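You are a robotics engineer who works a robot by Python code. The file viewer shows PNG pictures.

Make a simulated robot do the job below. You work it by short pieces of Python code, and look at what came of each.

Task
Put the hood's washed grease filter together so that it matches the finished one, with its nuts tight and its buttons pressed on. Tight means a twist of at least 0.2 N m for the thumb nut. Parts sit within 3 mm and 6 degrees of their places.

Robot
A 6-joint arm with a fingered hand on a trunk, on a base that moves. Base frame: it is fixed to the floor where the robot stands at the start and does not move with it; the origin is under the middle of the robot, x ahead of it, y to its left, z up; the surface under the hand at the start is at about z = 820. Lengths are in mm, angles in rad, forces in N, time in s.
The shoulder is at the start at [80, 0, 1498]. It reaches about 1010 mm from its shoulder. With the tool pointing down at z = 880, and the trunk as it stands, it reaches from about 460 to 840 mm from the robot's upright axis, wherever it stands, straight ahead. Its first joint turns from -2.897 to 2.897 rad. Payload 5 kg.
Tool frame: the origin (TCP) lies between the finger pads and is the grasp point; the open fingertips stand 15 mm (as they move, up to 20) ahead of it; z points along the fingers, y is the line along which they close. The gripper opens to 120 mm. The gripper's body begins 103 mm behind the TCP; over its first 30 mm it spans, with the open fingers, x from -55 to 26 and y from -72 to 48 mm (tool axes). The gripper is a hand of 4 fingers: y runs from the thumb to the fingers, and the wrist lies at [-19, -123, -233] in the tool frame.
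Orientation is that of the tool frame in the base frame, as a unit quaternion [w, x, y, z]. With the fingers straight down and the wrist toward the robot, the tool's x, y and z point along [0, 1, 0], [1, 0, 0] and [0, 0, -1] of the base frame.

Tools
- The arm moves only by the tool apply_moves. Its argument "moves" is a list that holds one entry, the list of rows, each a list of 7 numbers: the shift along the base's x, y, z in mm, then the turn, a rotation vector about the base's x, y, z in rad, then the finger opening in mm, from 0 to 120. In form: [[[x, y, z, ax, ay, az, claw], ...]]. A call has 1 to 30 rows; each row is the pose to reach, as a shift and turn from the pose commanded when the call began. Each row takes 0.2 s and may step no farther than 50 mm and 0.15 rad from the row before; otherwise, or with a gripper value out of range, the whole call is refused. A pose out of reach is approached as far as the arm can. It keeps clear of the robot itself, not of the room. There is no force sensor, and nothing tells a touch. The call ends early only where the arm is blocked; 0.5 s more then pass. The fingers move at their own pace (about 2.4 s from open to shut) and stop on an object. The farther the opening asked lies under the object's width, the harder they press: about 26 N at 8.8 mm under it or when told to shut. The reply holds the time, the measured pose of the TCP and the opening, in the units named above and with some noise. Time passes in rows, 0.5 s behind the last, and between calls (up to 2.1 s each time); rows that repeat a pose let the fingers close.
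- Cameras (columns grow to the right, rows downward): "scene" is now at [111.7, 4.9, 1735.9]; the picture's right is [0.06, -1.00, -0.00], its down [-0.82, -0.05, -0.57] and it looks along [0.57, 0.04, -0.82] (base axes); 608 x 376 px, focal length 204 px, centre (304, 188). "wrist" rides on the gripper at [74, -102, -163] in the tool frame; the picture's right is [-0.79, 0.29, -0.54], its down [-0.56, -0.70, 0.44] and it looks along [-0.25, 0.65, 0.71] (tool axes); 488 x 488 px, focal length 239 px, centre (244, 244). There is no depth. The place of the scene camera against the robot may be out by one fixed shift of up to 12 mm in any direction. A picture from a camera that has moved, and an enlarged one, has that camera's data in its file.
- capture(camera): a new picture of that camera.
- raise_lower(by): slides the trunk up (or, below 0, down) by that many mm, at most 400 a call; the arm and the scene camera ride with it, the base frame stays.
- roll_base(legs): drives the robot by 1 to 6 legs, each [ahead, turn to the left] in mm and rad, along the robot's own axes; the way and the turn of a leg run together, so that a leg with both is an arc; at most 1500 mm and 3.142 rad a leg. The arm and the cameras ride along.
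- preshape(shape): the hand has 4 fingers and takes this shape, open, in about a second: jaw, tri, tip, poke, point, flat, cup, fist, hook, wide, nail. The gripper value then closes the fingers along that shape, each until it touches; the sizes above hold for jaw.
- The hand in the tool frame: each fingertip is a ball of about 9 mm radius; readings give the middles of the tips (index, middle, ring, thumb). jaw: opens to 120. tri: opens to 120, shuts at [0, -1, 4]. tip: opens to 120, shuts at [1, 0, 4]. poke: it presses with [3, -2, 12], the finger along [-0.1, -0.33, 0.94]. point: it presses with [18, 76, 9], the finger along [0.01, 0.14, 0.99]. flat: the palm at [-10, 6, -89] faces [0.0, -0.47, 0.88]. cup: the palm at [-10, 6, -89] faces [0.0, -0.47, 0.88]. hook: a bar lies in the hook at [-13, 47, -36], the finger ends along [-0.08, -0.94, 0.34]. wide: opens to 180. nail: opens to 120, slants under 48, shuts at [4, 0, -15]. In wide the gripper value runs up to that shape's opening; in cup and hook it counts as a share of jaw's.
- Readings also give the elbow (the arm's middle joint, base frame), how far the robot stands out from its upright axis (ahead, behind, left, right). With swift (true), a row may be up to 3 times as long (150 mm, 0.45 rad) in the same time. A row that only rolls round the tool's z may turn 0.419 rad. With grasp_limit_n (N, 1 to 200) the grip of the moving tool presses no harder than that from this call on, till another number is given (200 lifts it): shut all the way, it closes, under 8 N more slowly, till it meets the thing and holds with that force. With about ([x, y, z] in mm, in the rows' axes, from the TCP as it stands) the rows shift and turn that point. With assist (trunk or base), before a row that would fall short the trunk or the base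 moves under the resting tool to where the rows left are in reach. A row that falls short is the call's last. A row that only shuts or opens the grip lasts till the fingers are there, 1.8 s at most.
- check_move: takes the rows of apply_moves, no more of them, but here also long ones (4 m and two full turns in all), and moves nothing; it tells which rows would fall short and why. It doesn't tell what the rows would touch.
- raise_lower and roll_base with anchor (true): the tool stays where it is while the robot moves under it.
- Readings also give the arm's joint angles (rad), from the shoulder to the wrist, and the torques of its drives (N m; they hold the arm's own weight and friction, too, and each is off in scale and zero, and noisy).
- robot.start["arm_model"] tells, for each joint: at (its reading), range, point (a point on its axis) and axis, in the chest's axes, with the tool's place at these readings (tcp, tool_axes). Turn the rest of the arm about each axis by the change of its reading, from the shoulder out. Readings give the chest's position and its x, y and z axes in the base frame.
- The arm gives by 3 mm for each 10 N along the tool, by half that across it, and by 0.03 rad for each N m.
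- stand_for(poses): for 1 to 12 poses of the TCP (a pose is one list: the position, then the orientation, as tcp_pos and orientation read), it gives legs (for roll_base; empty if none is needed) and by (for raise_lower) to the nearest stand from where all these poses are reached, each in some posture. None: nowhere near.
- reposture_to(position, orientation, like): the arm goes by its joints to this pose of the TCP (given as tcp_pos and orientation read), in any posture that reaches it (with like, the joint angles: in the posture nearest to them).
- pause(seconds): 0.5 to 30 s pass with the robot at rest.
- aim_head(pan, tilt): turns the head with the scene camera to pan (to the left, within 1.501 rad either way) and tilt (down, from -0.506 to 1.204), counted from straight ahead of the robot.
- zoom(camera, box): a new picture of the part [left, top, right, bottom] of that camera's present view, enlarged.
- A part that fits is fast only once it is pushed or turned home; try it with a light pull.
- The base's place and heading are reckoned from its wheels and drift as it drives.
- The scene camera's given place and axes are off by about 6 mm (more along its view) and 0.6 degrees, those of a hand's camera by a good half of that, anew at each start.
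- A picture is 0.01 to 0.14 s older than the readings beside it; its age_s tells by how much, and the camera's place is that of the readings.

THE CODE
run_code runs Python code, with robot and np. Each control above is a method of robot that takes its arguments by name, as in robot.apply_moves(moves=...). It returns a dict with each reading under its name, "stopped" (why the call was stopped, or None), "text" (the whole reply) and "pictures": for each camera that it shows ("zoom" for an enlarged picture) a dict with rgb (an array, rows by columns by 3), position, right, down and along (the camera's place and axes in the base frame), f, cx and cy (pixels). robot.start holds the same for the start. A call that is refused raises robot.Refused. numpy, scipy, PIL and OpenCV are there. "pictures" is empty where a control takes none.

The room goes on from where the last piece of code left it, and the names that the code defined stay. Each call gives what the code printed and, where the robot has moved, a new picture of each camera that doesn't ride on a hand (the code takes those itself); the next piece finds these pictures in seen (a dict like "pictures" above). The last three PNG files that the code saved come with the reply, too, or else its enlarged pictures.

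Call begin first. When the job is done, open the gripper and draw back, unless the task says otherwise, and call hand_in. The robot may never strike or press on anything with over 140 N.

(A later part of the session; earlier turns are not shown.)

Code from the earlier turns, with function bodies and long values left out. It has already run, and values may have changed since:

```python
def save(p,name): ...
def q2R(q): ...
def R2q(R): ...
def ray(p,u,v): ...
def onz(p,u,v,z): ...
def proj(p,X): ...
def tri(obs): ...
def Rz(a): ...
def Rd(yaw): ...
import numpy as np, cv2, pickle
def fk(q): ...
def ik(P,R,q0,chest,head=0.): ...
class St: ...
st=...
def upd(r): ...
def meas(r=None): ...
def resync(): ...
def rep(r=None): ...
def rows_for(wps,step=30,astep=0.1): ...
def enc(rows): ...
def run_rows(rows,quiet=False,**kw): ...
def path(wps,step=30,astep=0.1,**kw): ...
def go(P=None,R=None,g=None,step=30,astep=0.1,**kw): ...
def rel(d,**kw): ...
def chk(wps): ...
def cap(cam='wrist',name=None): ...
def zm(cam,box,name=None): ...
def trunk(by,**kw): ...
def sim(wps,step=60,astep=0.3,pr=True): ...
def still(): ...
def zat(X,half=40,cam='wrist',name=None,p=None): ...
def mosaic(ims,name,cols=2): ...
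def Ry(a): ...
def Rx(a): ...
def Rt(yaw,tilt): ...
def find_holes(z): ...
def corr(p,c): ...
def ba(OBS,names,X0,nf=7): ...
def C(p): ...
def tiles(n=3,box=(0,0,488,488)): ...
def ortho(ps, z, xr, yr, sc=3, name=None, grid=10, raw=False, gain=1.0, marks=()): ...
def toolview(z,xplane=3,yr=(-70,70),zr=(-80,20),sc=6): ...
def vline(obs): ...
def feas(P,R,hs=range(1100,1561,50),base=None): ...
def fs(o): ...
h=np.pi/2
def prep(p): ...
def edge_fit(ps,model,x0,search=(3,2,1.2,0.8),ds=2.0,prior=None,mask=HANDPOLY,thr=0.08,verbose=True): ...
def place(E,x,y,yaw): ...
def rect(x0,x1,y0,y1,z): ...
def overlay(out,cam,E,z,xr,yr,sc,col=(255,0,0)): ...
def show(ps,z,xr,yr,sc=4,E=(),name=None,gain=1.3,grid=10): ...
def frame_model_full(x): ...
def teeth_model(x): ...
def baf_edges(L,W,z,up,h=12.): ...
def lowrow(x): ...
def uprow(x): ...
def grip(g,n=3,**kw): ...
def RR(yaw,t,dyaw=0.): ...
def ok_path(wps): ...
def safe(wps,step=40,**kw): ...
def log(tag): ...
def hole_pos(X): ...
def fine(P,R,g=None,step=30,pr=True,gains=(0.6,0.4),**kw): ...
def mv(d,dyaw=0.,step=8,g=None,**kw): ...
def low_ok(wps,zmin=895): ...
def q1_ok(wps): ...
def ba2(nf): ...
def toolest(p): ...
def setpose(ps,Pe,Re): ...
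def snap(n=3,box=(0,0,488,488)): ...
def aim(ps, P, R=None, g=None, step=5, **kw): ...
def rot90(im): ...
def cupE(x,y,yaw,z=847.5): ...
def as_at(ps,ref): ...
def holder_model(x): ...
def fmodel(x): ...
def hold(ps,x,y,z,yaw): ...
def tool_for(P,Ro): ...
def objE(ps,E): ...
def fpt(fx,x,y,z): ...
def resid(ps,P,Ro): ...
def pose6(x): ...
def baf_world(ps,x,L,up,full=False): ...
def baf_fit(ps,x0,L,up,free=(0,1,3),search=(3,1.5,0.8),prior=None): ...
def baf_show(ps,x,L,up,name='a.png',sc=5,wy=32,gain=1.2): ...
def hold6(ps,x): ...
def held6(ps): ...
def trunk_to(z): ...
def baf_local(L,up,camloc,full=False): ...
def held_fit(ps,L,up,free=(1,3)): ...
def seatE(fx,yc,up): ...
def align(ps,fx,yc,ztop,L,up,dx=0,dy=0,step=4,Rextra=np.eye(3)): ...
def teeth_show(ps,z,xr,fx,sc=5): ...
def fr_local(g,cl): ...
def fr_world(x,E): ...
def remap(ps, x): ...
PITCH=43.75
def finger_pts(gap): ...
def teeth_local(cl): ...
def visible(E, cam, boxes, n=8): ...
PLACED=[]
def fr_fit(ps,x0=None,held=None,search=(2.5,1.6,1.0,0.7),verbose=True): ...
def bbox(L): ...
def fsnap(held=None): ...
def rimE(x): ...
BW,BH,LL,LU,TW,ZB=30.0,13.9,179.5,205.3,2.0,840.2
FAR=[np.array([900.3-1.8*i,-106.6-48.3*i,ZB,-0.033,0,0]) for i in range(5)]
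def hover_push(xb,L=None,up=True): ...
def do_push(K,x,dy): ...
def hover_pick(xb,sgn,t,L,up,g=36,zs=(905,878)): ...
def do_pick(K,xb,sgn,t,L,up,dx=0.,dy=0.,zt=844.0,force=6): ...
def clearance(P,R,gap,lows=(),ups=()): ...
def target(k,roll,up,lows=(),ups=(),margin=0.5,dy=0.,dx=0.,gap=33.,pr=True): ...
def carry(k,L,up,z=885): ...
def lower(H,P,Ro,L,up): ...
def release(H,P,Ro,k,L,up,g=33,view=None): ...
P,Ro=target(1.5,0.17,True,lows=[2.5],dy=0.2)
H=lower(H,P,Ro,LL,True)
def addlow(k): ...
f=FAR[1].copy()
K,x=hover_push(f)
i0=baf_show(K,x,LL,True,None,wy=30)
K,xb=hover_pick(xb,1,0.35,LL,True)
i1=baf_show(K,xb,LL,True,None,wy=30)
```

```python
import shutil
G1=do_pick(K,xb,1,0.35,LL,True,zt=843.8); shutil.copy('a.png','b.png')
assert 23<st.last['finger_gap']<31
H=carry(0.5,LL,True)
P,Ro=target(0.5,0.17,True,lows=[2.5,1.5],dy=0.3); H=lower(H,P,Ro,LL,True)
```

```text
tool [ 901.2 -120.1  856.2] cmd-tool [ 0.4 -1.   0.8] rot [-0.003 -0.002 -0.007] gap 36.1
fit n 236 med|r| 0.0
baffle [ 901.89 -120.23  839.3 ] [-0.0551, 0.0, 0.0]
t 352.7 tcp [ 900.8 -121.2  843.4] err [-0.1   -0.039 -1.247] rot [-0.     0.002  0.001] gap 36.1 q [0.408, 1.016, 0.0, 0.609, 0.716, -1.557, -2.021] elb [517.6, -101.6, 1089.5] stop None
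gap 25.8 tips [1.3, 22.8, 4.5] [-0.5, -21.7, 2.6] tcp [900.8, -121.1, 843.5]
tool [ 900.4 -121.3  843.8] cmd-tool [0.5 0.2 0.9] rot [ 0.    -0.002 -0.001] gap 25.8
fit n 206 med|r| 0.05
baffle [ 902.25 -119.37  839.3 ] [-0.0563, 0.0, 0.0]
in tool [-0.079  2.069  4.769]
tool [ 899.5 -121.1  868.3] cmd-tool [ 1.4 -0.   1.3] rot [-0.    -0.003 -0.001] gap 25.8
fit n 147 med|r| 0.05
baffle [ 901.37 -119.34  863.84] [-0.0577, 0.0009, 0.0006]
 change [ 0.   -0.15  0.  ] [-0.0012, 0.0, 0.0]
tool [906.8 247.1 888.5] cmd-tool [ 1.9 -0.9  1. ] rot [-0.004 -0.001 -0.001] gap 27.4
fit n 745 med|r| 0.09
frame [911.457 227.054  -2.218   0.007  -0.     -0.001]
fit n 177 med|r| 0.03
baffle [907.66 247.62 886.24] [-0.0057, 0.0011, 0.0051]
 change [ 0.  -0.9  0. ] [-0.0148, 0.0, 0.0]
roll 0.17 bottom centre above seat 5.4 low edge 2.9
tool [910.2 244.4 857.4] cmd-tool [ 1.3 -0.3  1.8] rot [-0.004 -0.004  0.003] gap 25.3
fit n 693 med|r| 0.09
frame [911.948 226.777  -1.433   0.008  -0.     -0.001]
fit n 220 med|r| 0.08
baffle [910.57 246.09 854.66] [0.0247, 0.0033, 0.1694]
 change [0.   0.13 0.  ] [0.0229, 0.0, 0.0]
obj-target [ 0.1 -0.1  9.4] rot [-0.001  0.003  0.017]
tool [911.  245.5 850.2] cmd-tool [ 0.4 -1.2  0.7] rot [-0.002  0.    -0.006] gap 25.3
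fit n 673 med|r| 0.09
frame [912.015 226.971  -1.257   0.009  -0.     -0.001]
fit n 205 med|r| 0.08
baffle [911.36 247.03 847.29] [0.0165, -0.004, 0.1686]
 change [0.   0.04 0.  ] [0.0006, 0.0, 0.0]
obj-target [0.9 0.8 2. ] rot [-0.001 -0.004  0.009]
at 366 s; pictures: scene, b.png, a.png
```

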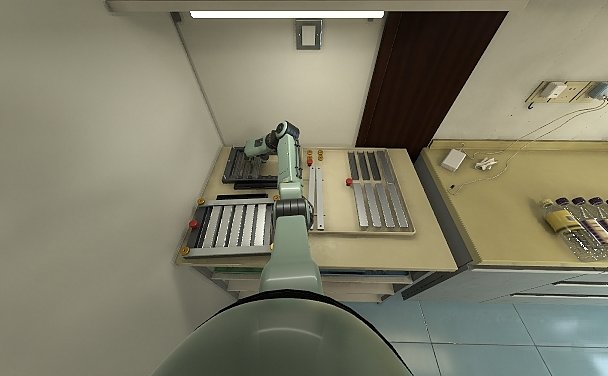

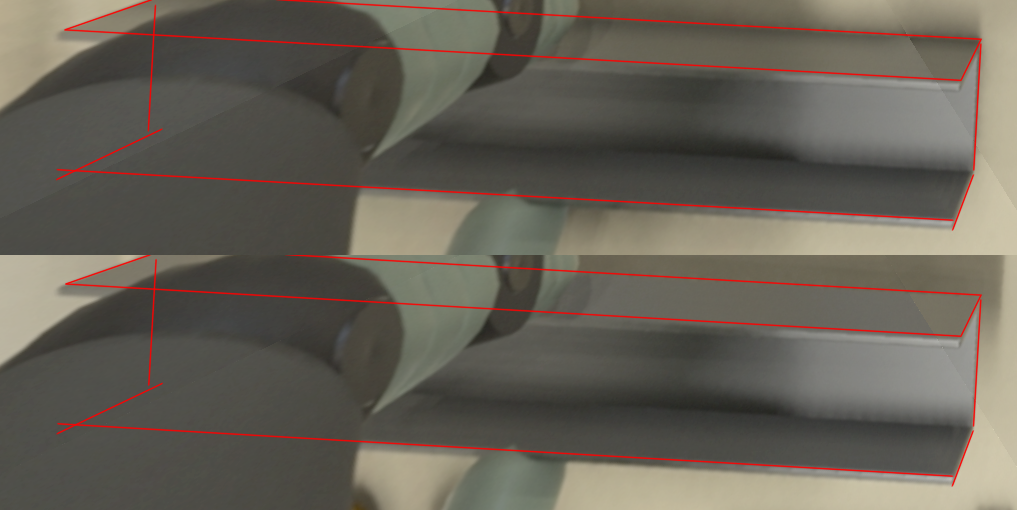

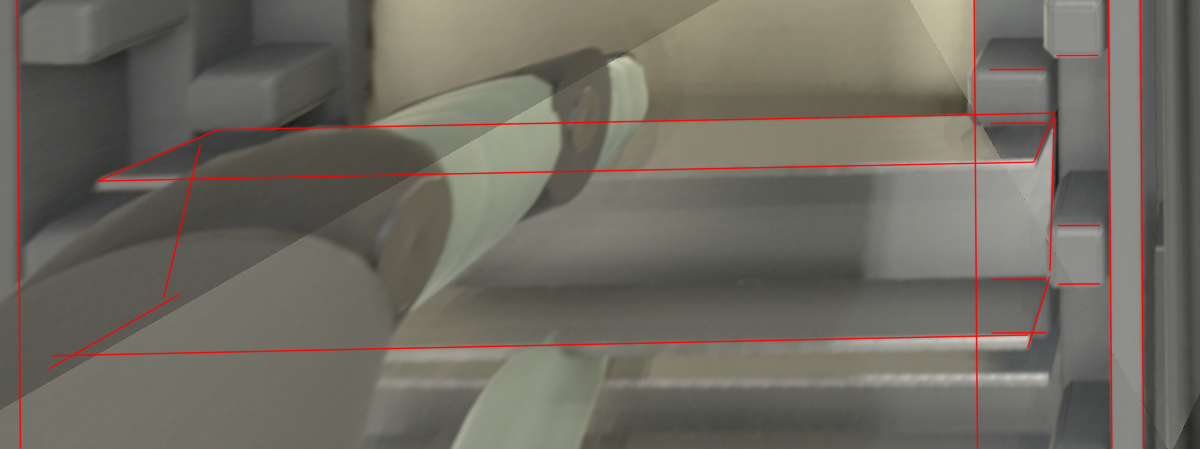

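```python
V=release(H,P+[0.5,0.5,0.7],Ro,0.5,LL,True); addlow(0.5)
```

```text
gap 35.3 tips [-0.8, 26.0, 4.7] [-0.3, -26.6, 2.5] tcp [909.5, 244.7, 848.4]
tool [878.9 178.5 913.7] cmd-tool [ 1.1 -0.2  1.3] rot [-0.001  0.004  0.001] gap 35.3
fit n 969 med|r| 0.08
frame [911.366 226.47   -0.974   0.008  -0.      0.   ]
at 375 s; pictures: scene, a.png
```

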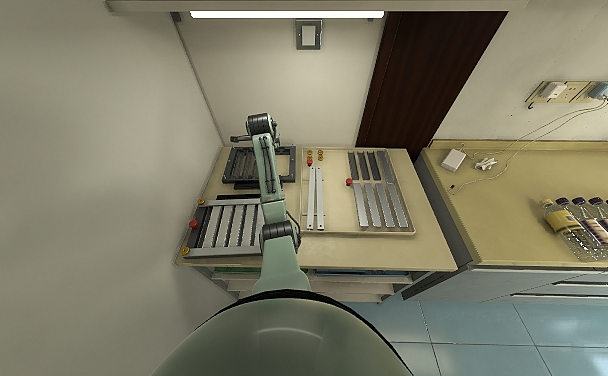

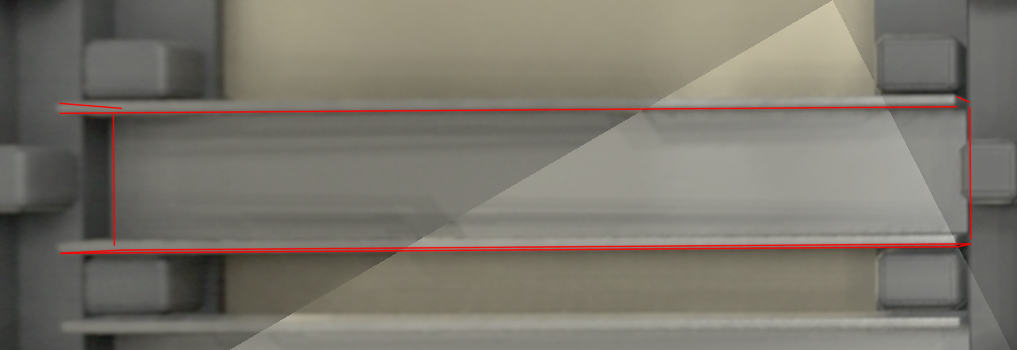

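```python
src22=r'''
def teeth_local(cl):
    E=[]
    for sg in (-1,1):
        for ks,z,x0,x1 in ((np.arange(-1.5,2),845.4,93.5,101.5),(np.arange(-2,3),835.1,76.5,88)):
            for k in ks:
                for s_ in (-1,1): E.append([(sg*x0,k*PITCH+s_*5.6,z),(sg*x1,k*PITCH+s_*5.6,z)])
    return E
'''
open('lib.py','a').write(src22); exec(src22)
f=FAR[2].copy(); f[2]=839.5; f[0]+=2
K,x=hover_push(f); i0=baf_show(K,x,LL,True,None,wy=30)
assert np.linalg.norm(x[:2]-f[:2])<3.5 and abs(x[3]-f[3])<0.02
xb=do_push(K,x,12); xb[3]-=0.018
K,xb=hover_pick(xb,-1,0.25,LL,True); i1=baf_show(K,xb,LL,True,None,wy=30)
mosaic([i0[:295,:1010],i1[:295,:1010]],'a.png',1)
```

```text
tool [ 898.6 -203.4  875.1] cmd-tool [ 0.1  0.2 -0.1] rot [-0.002  0.006 -0.003] gap 50.5
fit n 304 med|r| 0.07
baffle [ 899.11 -203.65  839.5 ] [-0.0294, 0.0, 0.0]
t 381.1 tcp [ 898.2 -204.4  844.6] err [-1.003 -0.406 -1.34 ] rot [ 0.005 -0.     0.005] gap 50.5 q [0.415, 0.782, 0.0, 1.101, 0.239, -1.286, -0.38] elb [467.2, -84.8, 1010.4] stop None
t 382.3 tcp [ 896.8 -188.6  844. ] err [-2.843  0.4   -1.94 ] rot [ 0.005 -0.     0.005] gap 50.5 q [0.394, 0.763, 0.0, 1.134, 0.225, -1.299, -0.356] elb [464.1, -76.3, 1005.8] stop None
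tool [ 898.4 -191.9  877.9] cmd-tool [1.  0.2 0.1] rot [-0.001  0.006  0.001] gap 37.8
fit n 239 med|r| 0.18
baffle [ 899.46 -193.51  839.5 ] [-0.0437, 0.0, 0.0]
at 390 s; pictures: scene, a.png
```

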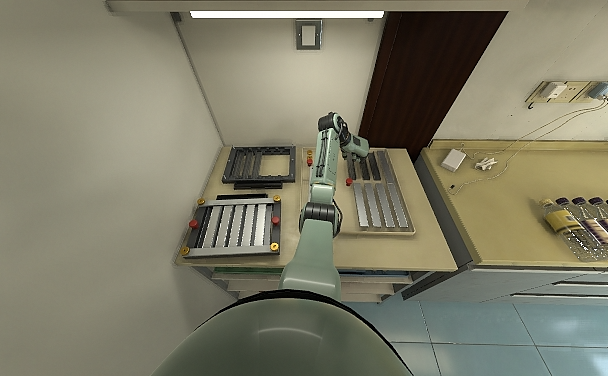

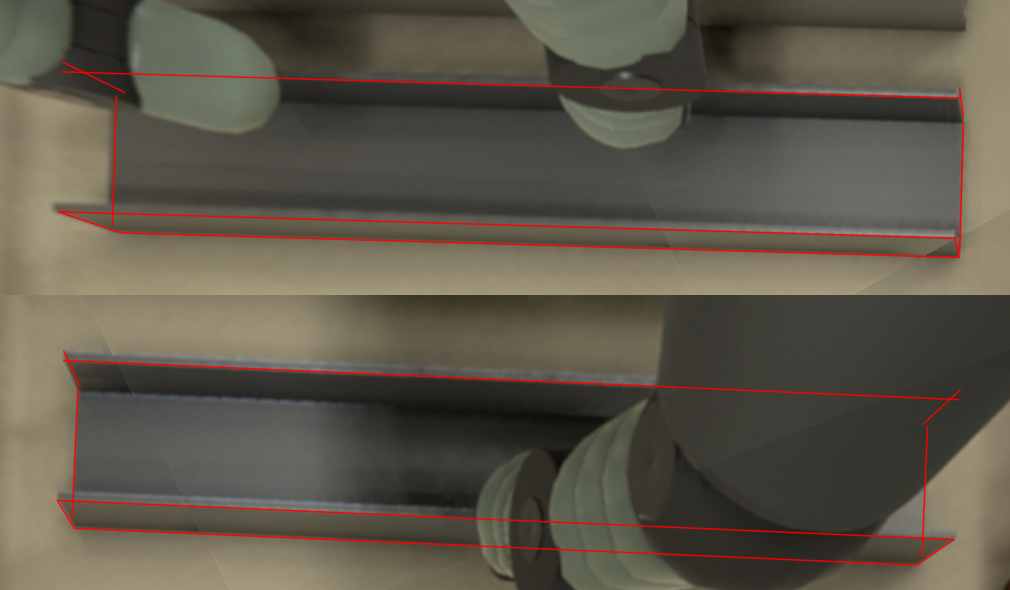

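```python
G1=do_pick(K,xb,-1,0.25,LL,True,zt=843.6)
assert 23<st.last['finger_gap']<31
H=carry(-2.5,LL,True,z=890)
for roll in (-0.25,-0.3,-0.35,-0.4): target(-2.5,roll,True,lows=[2.5,1.5,.5])
```

```text
tool [ 898.5 -192.8  857.9] cmd-tool [ 1.1 -0.5 -0.8] rot [0.    0.004 0.006] gap 37.8
fit n 245 med|r| 0.17
baffle [ 899.58 -193.35  839.5 ] [-0.0454, 0.0, 0.0]
t 392.7 tcp [ 898.9 -193.6  842.7] err [-0.744  0.192 -0.075] rot [ 0.001 -0.001  0.002] gap 37.8 q [0.168, 0.791, 0.0, 1.042, -0.609, -1.51, 1.461] elb [491.5, -12.9, 1012.2] stop None
gap 26.1 tips [0.7, 22.5, 5.0] [0.5, -23.1, 3.4] tcp [899.1, -193.6, 842.7]
tool [ 898.7 -194.   842.9] cmd-tool [ 0.9  0.2 -0.1] rot [-0.001  0.001 -0.001] gap 26.0
fit n 228 med|r| 0.16
baffle [ 900.28 -194.26  839.5 ] [-0.0389, 0.0, 0.0]
in tool [0.679 0.224 3.639]
tool [ 899.1 -193.7  866.6] cmd-tool [ 0.6 -0.1  1.1] rot [-0.     0.001 -0.001] gap 25.5
fit n 170 med|r| 0.1
baffle [ 900.62 -193.82  863.28] [-0.0158, -0.0, -0.0009]
 change [0.   0.16 0.  ] [0.0237, 0.0, 0.0]
tool [909.5 118.3 894. ] cmd-tool [ 0.3 -1.  -0.7] rot [-0.003  0.003 -0.002] gap 24.3
fit n 566 med|r| 0.17
frame [911.789 226.389  -0.386   0.008   0.      0.001]
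fit n 215 med|r| 0.1
baffle [909.76 118.27 891.13] [0.0083, -0.0032, 0.0025]
 change [0.   0.16 0.  ] [0.0006, 0.0, 0.0]
roll -0.25 bottom centre above seat 16.0 low edge 12.3
roll -0.3 bottom centre above seat 12.0 low edge 7.6
roll -0.35 bottom centre above seat 10.9 low edge 5.7
roll -0.4 bottom centre above seat 9.7 low edge 3.9
at 401 s; pictures: scene, a.png
```

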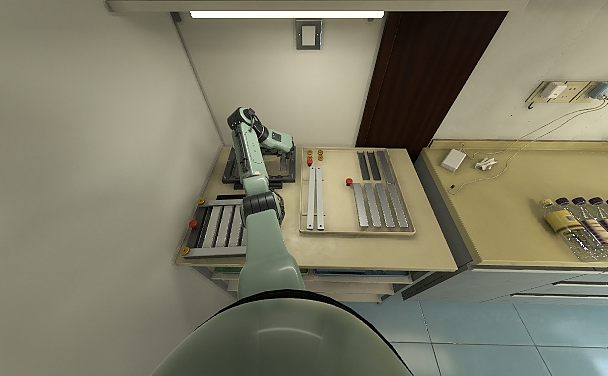

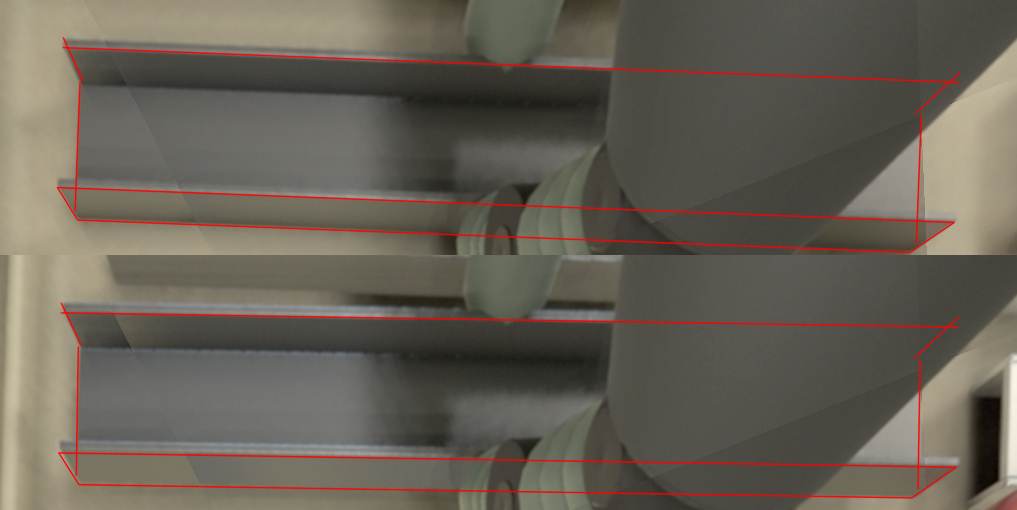

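```python
P,Ro=target(-2.5,-0.35,True,lows=[2.5,1.5,.5],margin=1.3)
Pt,Rt_=tool_for(P,Ro); bad=ok_path([(Pt+[0,0,16],Rt_,None),(Pt,Rt_,None)]); print(bad); assert not bad
H=lower(H,P,Ro,LL,True)
```

```text
roll -0.35 bottom centre above seat 11.7 low edge 6.5
[]
tool [910.3 121.8 863.1] cmd-tool [1.2 0.1 0.9] rot [-0.     0.004 -0.002] gap 24.3
fit n 544 med|r| 0.1
frame [911.663 225.235  -1.416   0.008   0.     -0.   ]
fit n 208 med|r| 0.08
baffle [910.69 122.01 861.32] [0.0056, -0.0015, -0.3522]
 change [0.  0.2 0. ] [-0.002, 0.0, 0.0]
obj-target [-0.7  0.2 10.4] rot [-0.002 -0.002 -0.002]
tool [911.8 123.5 854. ] cmd-tool [ 0.3 -1.7  0.5] rot [ 0.002  0.006 -0.   ] gap 24.3
fit n 538 med|r| 0.1
frame [912.296 225.974  -1.606   0.008   0.     -0.   ]
fit n 227 med|r| 0.09
baffle [911.68 122.76 852.47] [0.0078, -0.0013, -0.3518]
 change [ 0.   -0.14  0.  ] [0.0023, 0.0, 0.0]
obj-target [0.3 1.  1.6] rot [-0.002 -0.001  0.001]
at 406 s; pictures: scene, a.png
```

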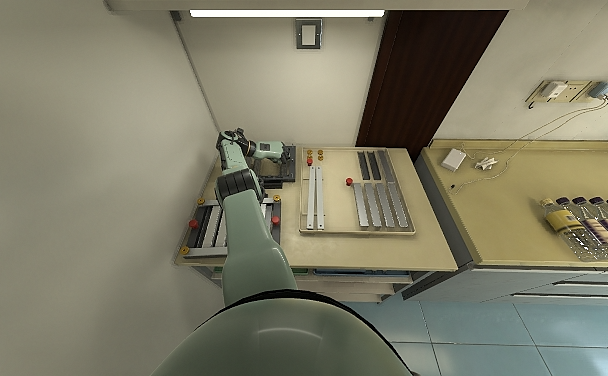

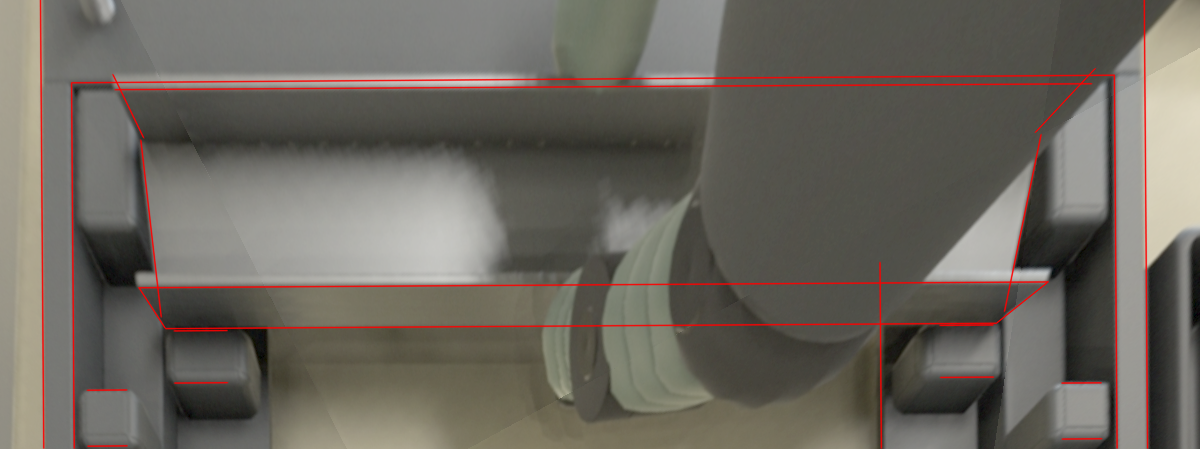

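```python
V=release(H,P+[0,0,0.5],Ro,-2.5,LL,True); addlow(-2.5)
```

```text
gap 30.4 tips [0.1, 26.0, 5.0] [-0.8, -25.4, 4.1] tcp [910.0, 121.2, 853.5]
tool [878.7  46.6 914.9] cmd-tool [1.3 0.5 0.1] rot [-0.003  0.004  0.   ] gap 30.4
fit n 984 med|r| 0.09
frame [911.004 225.736  -0.214   0.009  -0.      0.001]
at 415 s; pictures: scene, a.png
```

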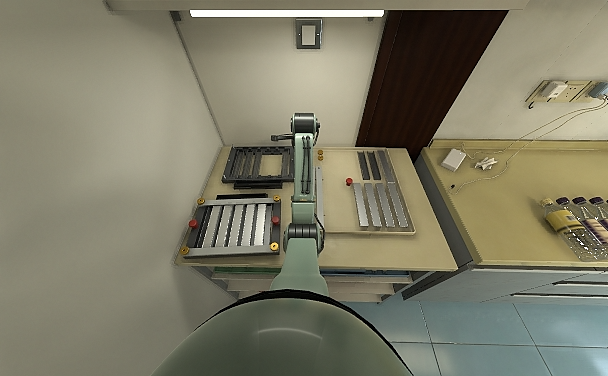

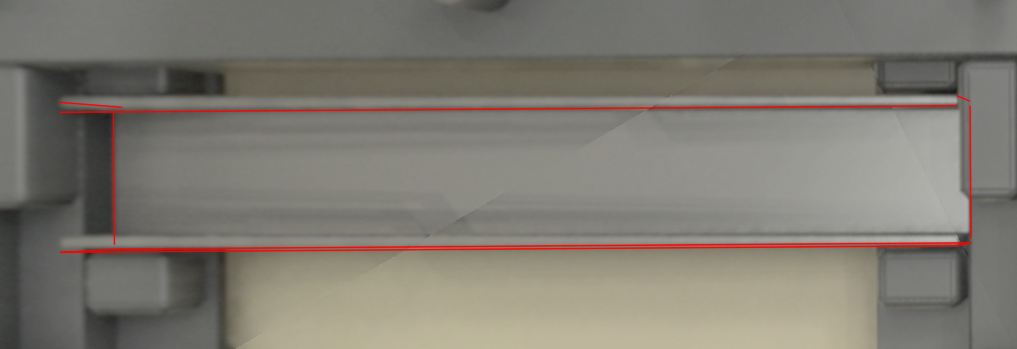

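```python
f=FAR[3].copy(); f[2]=839.6; f[0]+=2.3
K,x=hover_push(f); i0=baf_show(K,x,LL,True,None,wy=30)
assert np.linalg.norm(x[:2]-f[:2])<3.5 and abs(x[3]-f[3])<0.02
xb=do_push(K,x,14); xb[3]-=0.016; e=xb.copy()
K,xb=hover_pick(xb,-1,0.25,LL,True); i1=baf_show(K,xb,LL,True,None,wy=30)
mosaic([i0[:295,:1010],i1[:295,:1010]],'c.png',1)
assert np.linalg.norm(xb[:2]-e[:2])<3 and abs(xb[3]-e[3])<0.02
G1=do_pick(K,xb,-1,0.25,LL,True,zt=843.6); shutil.copy('a.png','b.png')
assert 23<st.last['finger_gap']<31
H=carry(-1.5,LL,True)
P,Ro=target(-1.5,-0.17,True,lows=[2.5,1.5,.5,-2.5],dy=-0.3); H=lower(H,P,Ro,LL,True)
```

```text
tool [ 894.8 -250.4  874.2] cmd-tool [ 2.4 -1.1  0.8] rot [ 0.001  0.002 -0.004] gap 46.0
fit n 299 med|r| 0.1
baffle [ 897.55 -250.86  839.6 ] [-0.03, 0.0, 0.0]
t 420.3 tcp [ 899.6 -251.7  846.6] err [-0.385  0.756 -0.211] rot [-0.001 -0.002  0.005] gap 46.0 q [0.48, 0.848, 0.0, 0.981, 0.281, -1.244, -0.459] elb [473.5, -110.5, 1029.0] stop None
t 421.9 tcp [ 898.5 -234.8  846.8] err [-1.995  0.664 -0.011] rot [-0.002 -0.003  0.005] gap 46.0 q [0.457, 0.824, 0.0, 1.028, 0.265, -1.26, -0.431] elb [473.6, -103.5, 1022.0] stop None
tool [ 895.9 -235.8  879.3] cmd-tool [ 2.1 -1.1 -1.3] rot [0.002 0.004 0.001] gap 36.1
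fit n 238 med|r| 0.19
baffle [ 897.77 -239.11  839.6 ] [-0.0413, 0.0, 0.0]
tool [ 897.3 -239.8  856.1] cmd-tool [ 1.5 -0.4 -0.4] rot [ 0.004  0.002 -0.004] gap 36.1
fit n 248 med|r| 0.19
baffle [ 898.12 -239.79  839.6 ] [-0.0391, 0.0, 0.0]
t 431.6 tcp [ 897.  -240.1  842.7] err [-1.665  0.024 -0.514] rot [-0.005  0.002  0.006] gap 36.1 q [0.236, 0.819, 0.0, 0.993, -0.592, -1.454, 1.417] elb [496.7, -32.5, 1019.5] stop None
gap 28.9 tips [1.2, 21.9, 5.7] [0.1, -23.0, 2.6] tcp [897.3, -240.2, 842.3]
tool [ 897.6 -240.2  842.8] cmd-tool [1.  0.1 0.4] rot [0.006 0.004 0.   ] gap 27.4
fit n 223 med|r| 0.18
baffle [ 898.35 -241.62  839.6 ] [-0.0231, 0.0, 0.0]
in tool [-0.067  1.402  3.335]
tool [ 897.  -239.2  866.7] cmd-tool [ 1.7 -0.9  1.5] rot [0.005 0.003 0.001] gap 27.4
fit n 209 med|r| 0.1
baffle [ 897.66 -240.65  863.46] [-0.0305, 0.0008, 0.0014]
 change [0.   0.03 0.  ] [-0.0069, 0.0, 0.0]
tool [910.6 162.9 887.7] cmd-tool [-0.3 -0.7  0.5] rot [-0.     0.003  0.003] gap 28.7
fit n 519 med|r| 0.12
frame [912.55  225.659  -1.198   0.01    0.      0.001]
fit n 187 med|r| 0.1
baffle [909.25 162.28 885.75] [-0.0325, -0.0034, -0.0006]
 change [ 0.   -0.04  0.  ] [-0.0348, 0.0, 0.0]
roll -0.17 bottom centre above seat 5.8 low edge 3.2
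tool [910.6 164.  859.1] cmd-tool [ 1.5 -0.7 -0.2] rot [0.003 0.003 0.002] gap 25.0
fit n 581 med|r| 0.1
frame [911.289 226.251  -0.717   0.008   0.      0.   ]
fit n 206 med|r| 0.07
baffle [910.73 162.49 856.83] [0.0232, 0.0013, -0.1728]
 change [0.   0.32 0.  ] [0.014, 0.0, 0.0]
obj-target [-0.3 -0.4 11.2] rot [-0.003  0.001  0.016]
tool [911.3 163.7 848.9] cmd-tool [ 1.1 -0.  -0.2] rot [ 0.007  0.002 -0.004] gap 25.0
fit n 560 med|r| 0.1
frame [911.723 225.531  -0.643   0.007   0.     -0.   ]
fit n 183 med|r| 0.05
baffle [910.99 163.05 846.55] [-0.0009, 0.0008, -0.1732]
 change [0.   0.15 0.  ] [-0.0152, 0.0, 0.0]
obj-target [-0.1  0.2  0.9] rot [-0.003  0.001 -0.008]
at 446 s; pictures: scene, c.png, b.png, a.png
```

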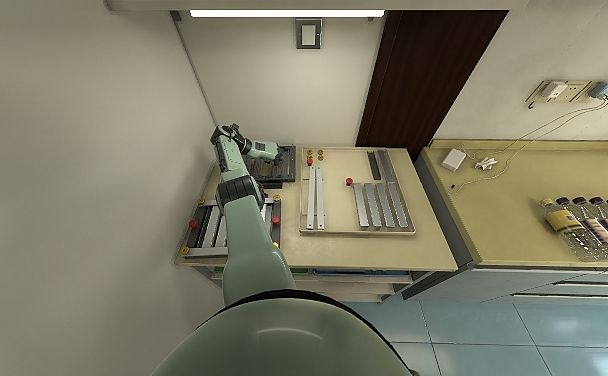

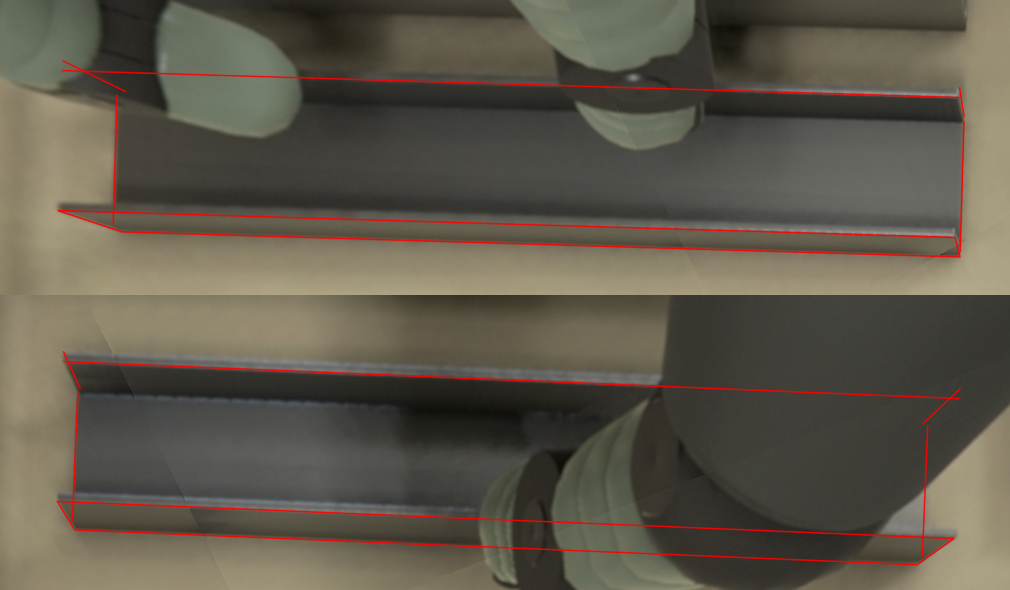

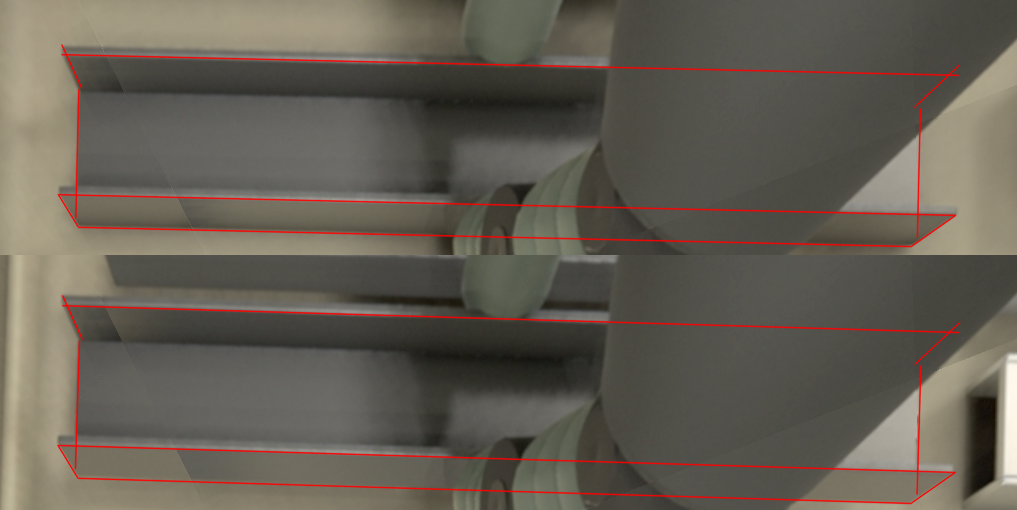

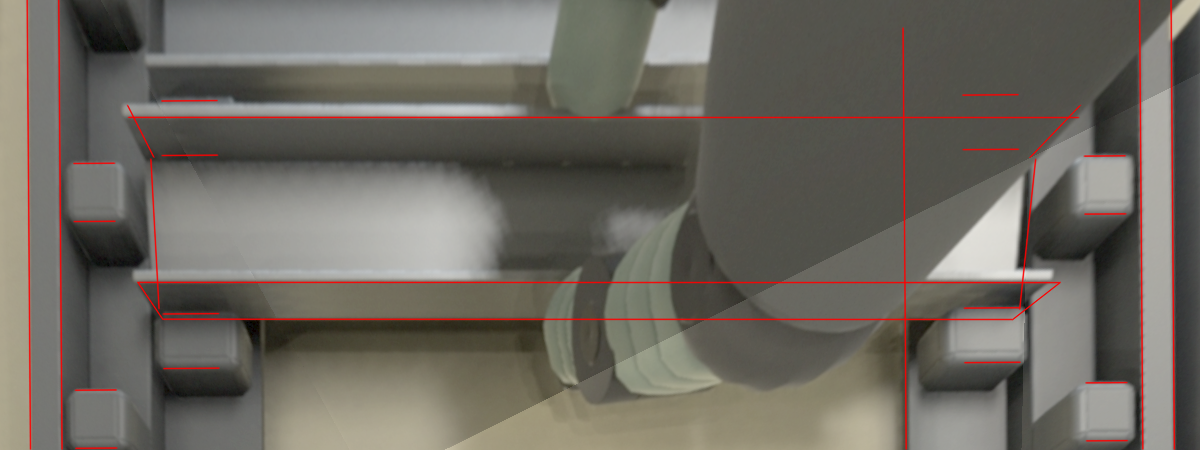

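```python
V=release(H,P+[0,0,0.6],Ro,-1.5,LL,True); addlow(-1.5)
```

```text
gap 30.9 tips [0.0, 26.7, 4.7] [-0.8, -26.7, 4.5] tcp [911.7, 163.7, 848.5]
tool [878.8  92.  915. ] cmd-tool [ 1.2 -1.2 -0. ] rot [-0.004  0.002 -0.001] gap 30.9
fit n 978 med|r| 0.08
frame [911.403 225.982  -0.659   0.009  -0.     -0.   ]
at 454 s; pictures: scene, a.png
```

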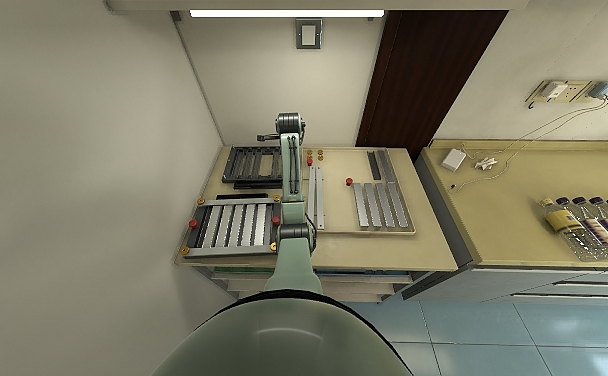

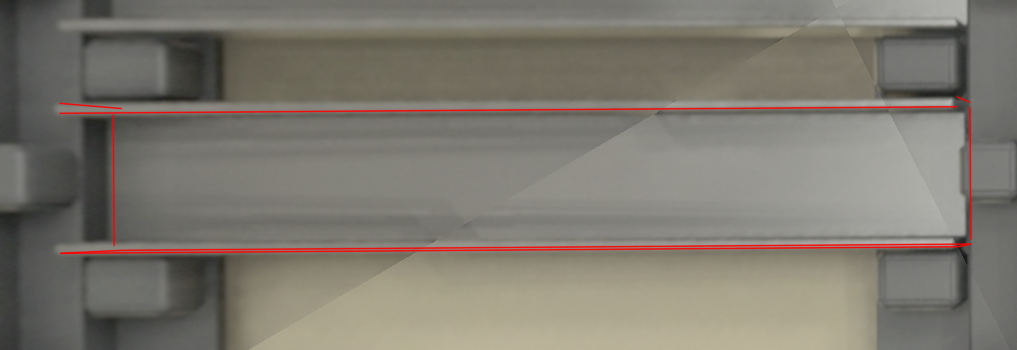

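```python
f=FAR[4].copy(); f[2]=839.6; f[0]+=2.6
K,x=hover_push(f); i0=baf_show(K,x,LL,True,None,wy=30)
assert np.linalg.norm(x[:2]-f[:2])<3.5 and abs(x[3]-f[3])<0.02
xb=do_push(K,x,16); xb[3]-=0.012; e=xb.copy()
K,xb=hover_pick(xb,-1,0.25,LL,True); i1=baf_show(K,xb,LL,True,None,wy=30)
assert np.linalg.norm(xb[:2]-e[:2])<3.5 and abs(xb[3]-e[3])<0.025
G1=do_pick(K,xb,-1,0.25,LL,True,zt=843.9); shutil.copy('a.png','b.png')
assert 23<st.last['finger_gap']<31
H=carry(-0.5,LL,True)
LOWS=[2.5,1.5,.5,-1.5,-2.5]
P,Ro=target(-0.5,0.0,True,lows=LOWS,margin=0.3); H=lower(H,P,Ro,LL,True)
```

```text
tool [ 894.5 -299.5  875.3] cmd-tool [ 1.2 -0.3 -0.3] rot [-0.004  0.002 -0.002] gap 45.6
fit n 299 med|r| 0.1
baffle [ 896.21 -299.71  839.6 ] [-0.0306, 0.0, 0.0]
t 460.4 tcp [ 895.9 -299.5  845.2] err [-1.523  1.055 -0.506] rot [ 0.001 -0.005  0.005] gap 45.6 q [0.543, 0.927, 0.0, 0.82, 0.323, -1.183, -0.548] elb [481.0, -141.4, 1057.7] stop None
t 462.1 tcp [ 898.6 -280.7  844.9] err [ 0.597  0.864 -0.806] rot [ 0.001 -0.005  0.005] gap 45.6 q [0.518, 0.892, 0.0, 0.89, 0.305, -1.208, -0.513] elb [480.1, -129.6, 1044.1] stop None
tool [ 897.5 -283.8  878.9] cmd-tool [-0.8  0.1 -0.9] rot [ 0.002  0.003 -0.001] gap 37.3
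fit n 238 med|r| 0.19
baffle [ 897.91 -284.86  839.6 ] [-0.0484, 0.0, 0.0]
tool [ 895.7 -284.8  856.3] cmd-tool [ 0.4  0.  -0.2] rot [0.002 0.004 0.001] gap 37.3
fit n 248 med|r| 0.19
baffle [ 896.95 -285.65  839.6 ] [-0.0473, 0.0, 0.0]
t 472.0 tcp [ 896.2 -285.5  842.7] err [-0.17   0.067 -1.025] rot [-0.002 -0.007 -0.004] gap 37.3 q [0.302, 0.86, 0.0, 0.913, -0.574, -1.391, 1.398] elb [499.6, -57.7, 1030.4] stop None
gap 30.2 tips [2.0, 22.3, 4.0] [-0.5, -22.8, 3.6] tcp [896.2, -285.4, 842.6]
tool [ 896.2 -285.5  843. ] cmd-tool [ 0.1 -0.1  0.7] rot [0.003 0.006 0.005] gap 30.2
fit n 221 med|r| 0.16
baffle [ 896.82 -286.68  839.6 ] [-0.0361, 0.0, 0.0]
in tool [-0.218  1.168  3.449]
tool [ 896.1 -286.2  868.1] cmd-tool [0.3 0.7 0.6] rot [0.002 0.006 0.004] gap 30.2
fit n 221 med|r| 0.1
baffle [ 896.67 -287.32  864.71] [-0.0356, -0.0001, 0.0001]
 change [0.   0.13 0.  ] [-0.0, 0.0, 0.0]
tool [909.2 206.  889. ] cmd-tool [ 0.9 -0.3 -0.7] rot [ 0.003  0.006 -0.002] gap 30.8
fit n 525 med|r| 0.11
frame [911.343 225.688  -0.915   0.007   0.      0.001]
fit n 205 med|r| 0.11
baffle [909.14 205.17 886.6 ] [-0.0038, -0.0068, -0.0041]
 change [ 0.   -0.41  0.  ] [-0.0135, 0.0, 0.0]
roll 0.0 bottom centre above seat 13.0 low edge 13.0
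tool [911.2 205.8 867.2] cmd-tool [ 0.5 -0.7 -1.3] rot [-0.001  0.006 -0.001] gap 30.9
fit n 574 med|r| 0.08
frame [911.358 225.657  -0.462   0.008   0.      0.   ]
fit n 180 med|r| 0.08
baffle [911.09 205.18 864.29] [0.0031, 0.0008, 0.005]
 change [0.  0.2 0. ] [-0.0021, 0.0, 0.0]
obj-target [ 0.3  0.6 11.2] rot [ 0.005  0.001 -0.004]
tool [910.9 205.1 855.6] cmd-tool [ 0.5 -0.6  0.2] rot [0.004 0.005 0.004] gap 30.9
fit n 580 med|r| 0.09
frame [911.702 226.24   -1.095   0.007   0.      0.   ]
fit n 212 med|r| 0.01
baffle [910.49 203.97 853.28] [0.0019, 0.0004, -0.0049]
 change [0.   0.11 0.  ] [-0.0015, 0.0, 0.0]
obj-target [-0.3 -0.6  0.2] rot [-0.005  0.    -0.005]
at 487 s; pictures: scene, b.png, a.png
```

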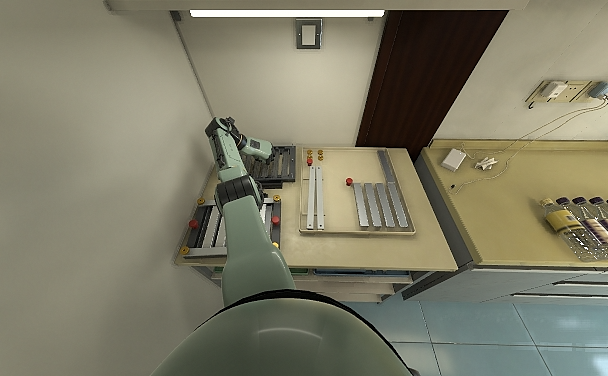

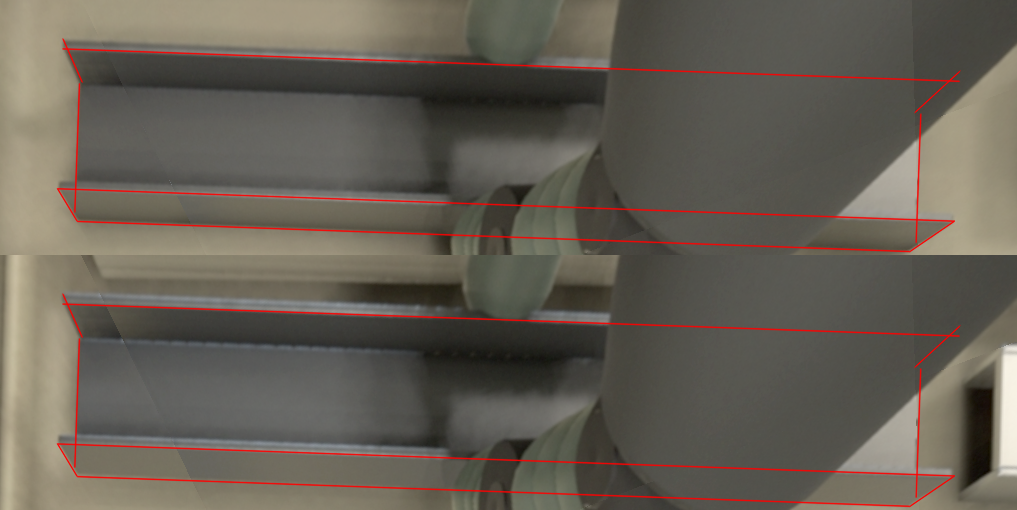

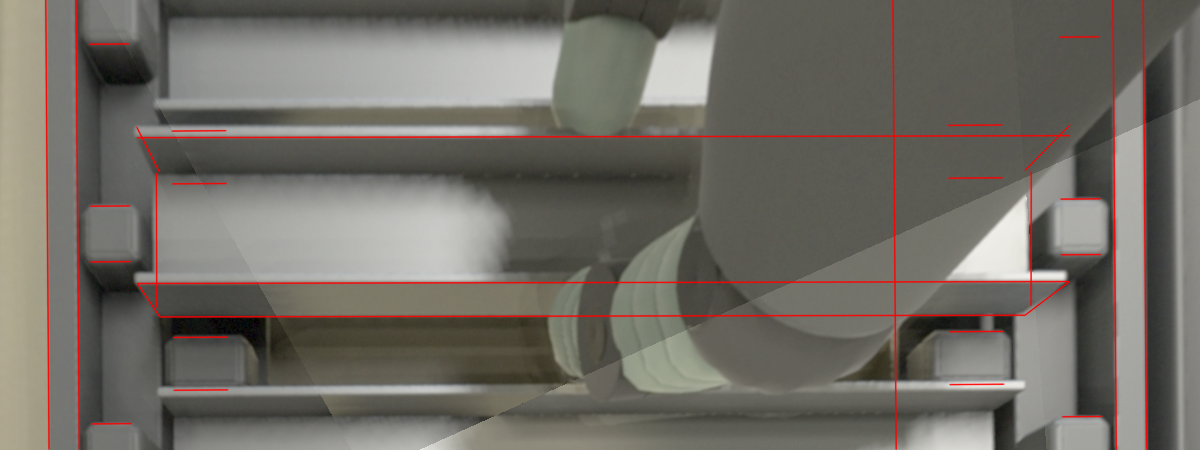

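```python
V=release(H,P+[0,-0.3,0],Ro,-0.5,LL,True); addlow(-0.5)
show(V,840.2,(760,1030),(60,395),3,(),'b.png',gain=1.5,grid=0);
```

```text
gap 34.6 tips [1.0, 24.8, 4.5] [-0.5, -26.8, 3.1] tcp [910.9, 205.0, 854.4]
tool [879.  135.8 914.4] cmd-tool [ 1.  -1.3  0.6] rot [-0.001 -0.    -0.   ] gap 36.0
fit n 819 med|r| 0.08
frame [911.736 226.278  -1.229   0.008   0.      0.   ]
at 495 s; pictures: scene, a.png, b.png
```

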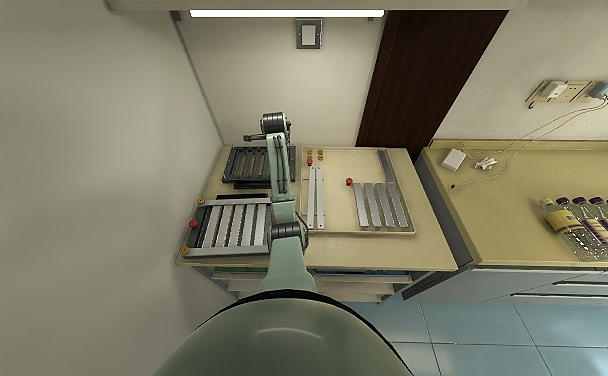

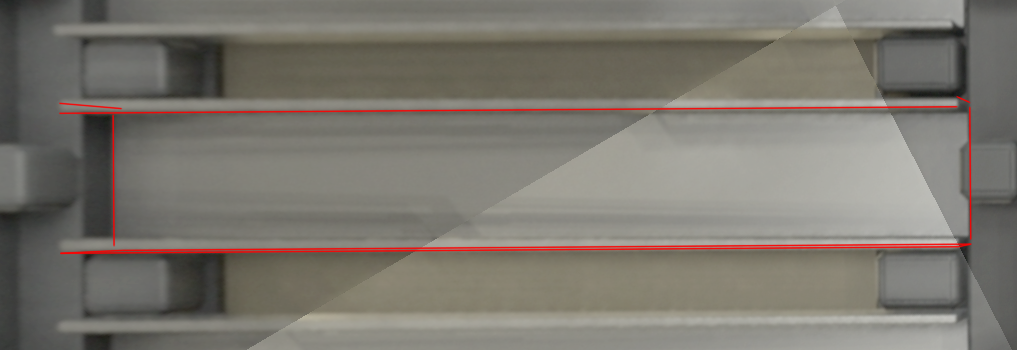

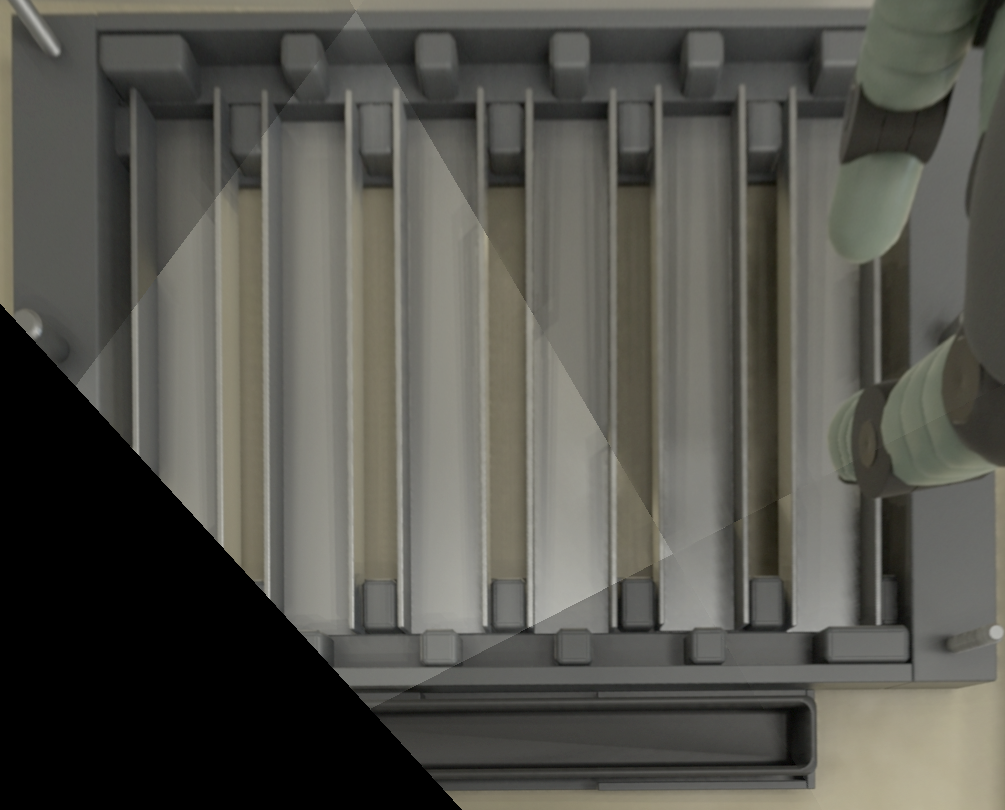

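```python
ZUP=832.5
UP=[np.array([679.5-1.6*i,-194.5-48.3*i,840.2,-0.033,0,0]) for i in range(4)]+[np.array([884.5,-348,839.6,-0.033,0,0])]
safe([([800,-80,930],Rd(0),50)]); trunk_to(1400)
safe([([660,-218,905],Rd(-0.033),50),([660,-218,880],Rd(-0.033),50)],step=30)
K=snap(); x=baf_fit(K,UP[0],LU,False,search=(2.5,1.2,0.7))
baf_show(K,x,LU,False,wy=55,sc=6);
```

```text
chest [101.5, 42.1, 1397.8] None
tool [ 659.1 -217.5  880.8] cmd-tool [ 0.9 -0.5 -0.8] rot [-0.003  0.002 -0.002] gap 50.5
fit n 641 med|r| 0.11
baffle [ 678.9  -196.08  840.2 ] [-0.0287, 0.0, 0.0]
at 502 s; pictures: scene, a.png
```

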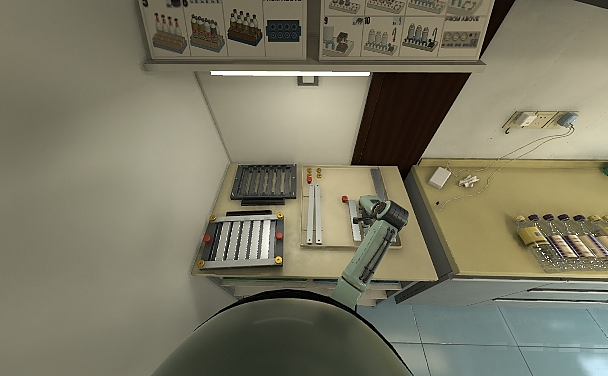

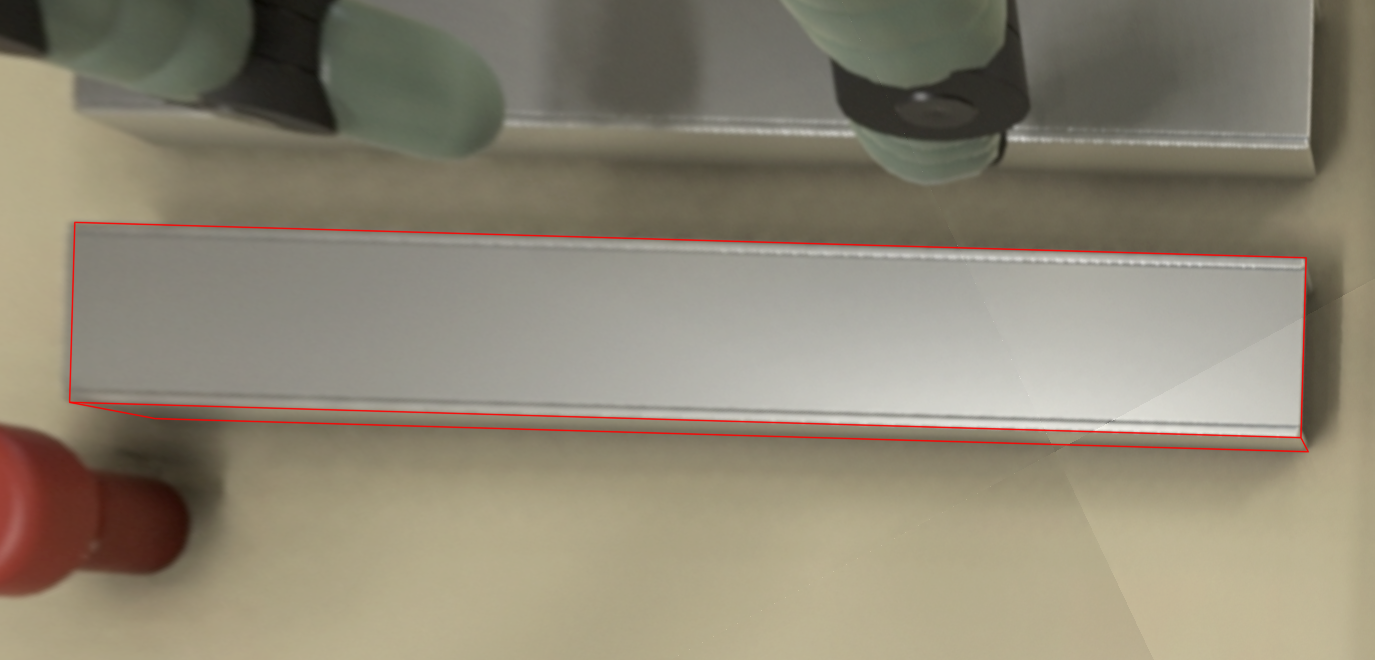

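```python
src23=r'''
def push_up(K,x,dy,ax=0.,pivot=None,z=850.2):
    Rb_=Rz(x[3]); R=Rd(x[3]); p0=x[:3]+Rb_@[ax,-BW/2-9.0-0.4,0]
    aim(K,[p0[0],p0[1],862],R,step=8); aim(K,[p0[0],p0[1],z],R,step=3); rep()
    n=Rb_@[0,1,0]; go(st.P+n*1.5,quiet=True)
    y=x.copy()
    if pivot is None:
        go(st.P+n*dy,step=3,quiet=True); y[:3]+=n*dy
    else:
        c=x[:3]+Rb_@[pivot,0,0]; a=-dy/pivot; P0,R0_=st.P.copy(),st.R.copy(); c[2]=P0[2]
        path([(c+Rz(a*k/4)@(P0-c),Rz(a*k/4)@R0_,None) for k in range(1,5)],quiet=True)
        c[2]=x[2]; y[:3]=c+Rz(a)@(x[:3]-c); y[3]+=a
    rep(); go(st.P-n*1.5+[0,0,2],quiet=True); go(st.P+[0,0,15],step=5,quiet=True); go(st.P+[0,0,30],step=15,quiet=True)
    return y
def do_pick(K,xb,sgn,t,L,up,dx=0.,dy=0.,zt=844.0,force=6,preyaw=0.):
    R=RR(sgn*h,t,xb[3]); off=-4.0*np.sin(t)+dx
    aim(K,[xb[0]+off,xb[1]+dy,857],R,step=8)
    K1=snap(); x=baf_fit(K1,xb,L,up,search=(2,1.2,0.8)); R=RR(sgn*h,t,x[3])
    aim(K1,[x[0]+off,x[1]+dy+off*x[3],zt],R,step=3); rep()
    grip(22,grasp_limit_n=force)
    G0=snap(); xg=baf_fit(G0,x+[0,dy,0,0,0,0],L,up,search=(2.5,1.5,0.8)); hold6(G0,xg); print('in tool',st.obj[0])
    i0=baf_show(G0,xg,L,up,None,wy=26,gain=1.2)
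    if preyaw: go(st.P+[0,0,2.5],step=2.5,quiet=True); go(None,Rz(preyaw)@st.R,astep=0.015,quiet=True)
    go(st.P+[0,0,25],step=5,quiet=True)
    G1=snap(); x1=held_fit(G1,L,up); i1=baf_show(G1,x1,L,up,None,wy=26,gain=1.2)
    w=min(i0.shape[1],i1.shape[1]); mosaic([i0[:255,:w],i1[:255,:w]],'a.png',1)
    return G1
'''
open('lib.py','a').write(src23); exec(src23)
xb=push_up(K,x,8,ax=-20,pivot=100); print(xb)
K,xb=hover_pick(xb,1,0.35,LU,False,g=35); baf_show(K,xb,LU,False,wy=55);
```

```text
t 503.7 tcp [ 660.2 -220.8  850.5] err [ 1.091 -0.441  1.118] rot [ 0.006 -0.005 -0.001] gap 50.5 q [0.667, 0.195, 0.0, 1.712, 0.375, -1.375, -0.606] elb [271.3, -32.5, 1007.1] stop None
t 505.3 tcp [ 656.8 -209.3  851.8] err [-1.145 -0.071  2.418] rot [ 0.    -0.002  0.003] gap 50.5 q [0.63, 0.159, 0.0, 1.763, 0.311, -1.349, -0.503] elb [266.0, -19.7, 1002.4] stop None
[ 679.446 -188.105  840.2     -0.109    0.       0.   ]
tool [ 678.9 -187.1  879.9] cmd-tool [ 0.6 -1.1 -1.9] rot [-0.006  0.002  0.001] gap 33.4
fit n 346 med|r| 0.11
baffle [ 678.68 -188.31  840.2 ] [-0.0841, 0.0, 0.0]
at 512 s; pictures: scene, a.png
```

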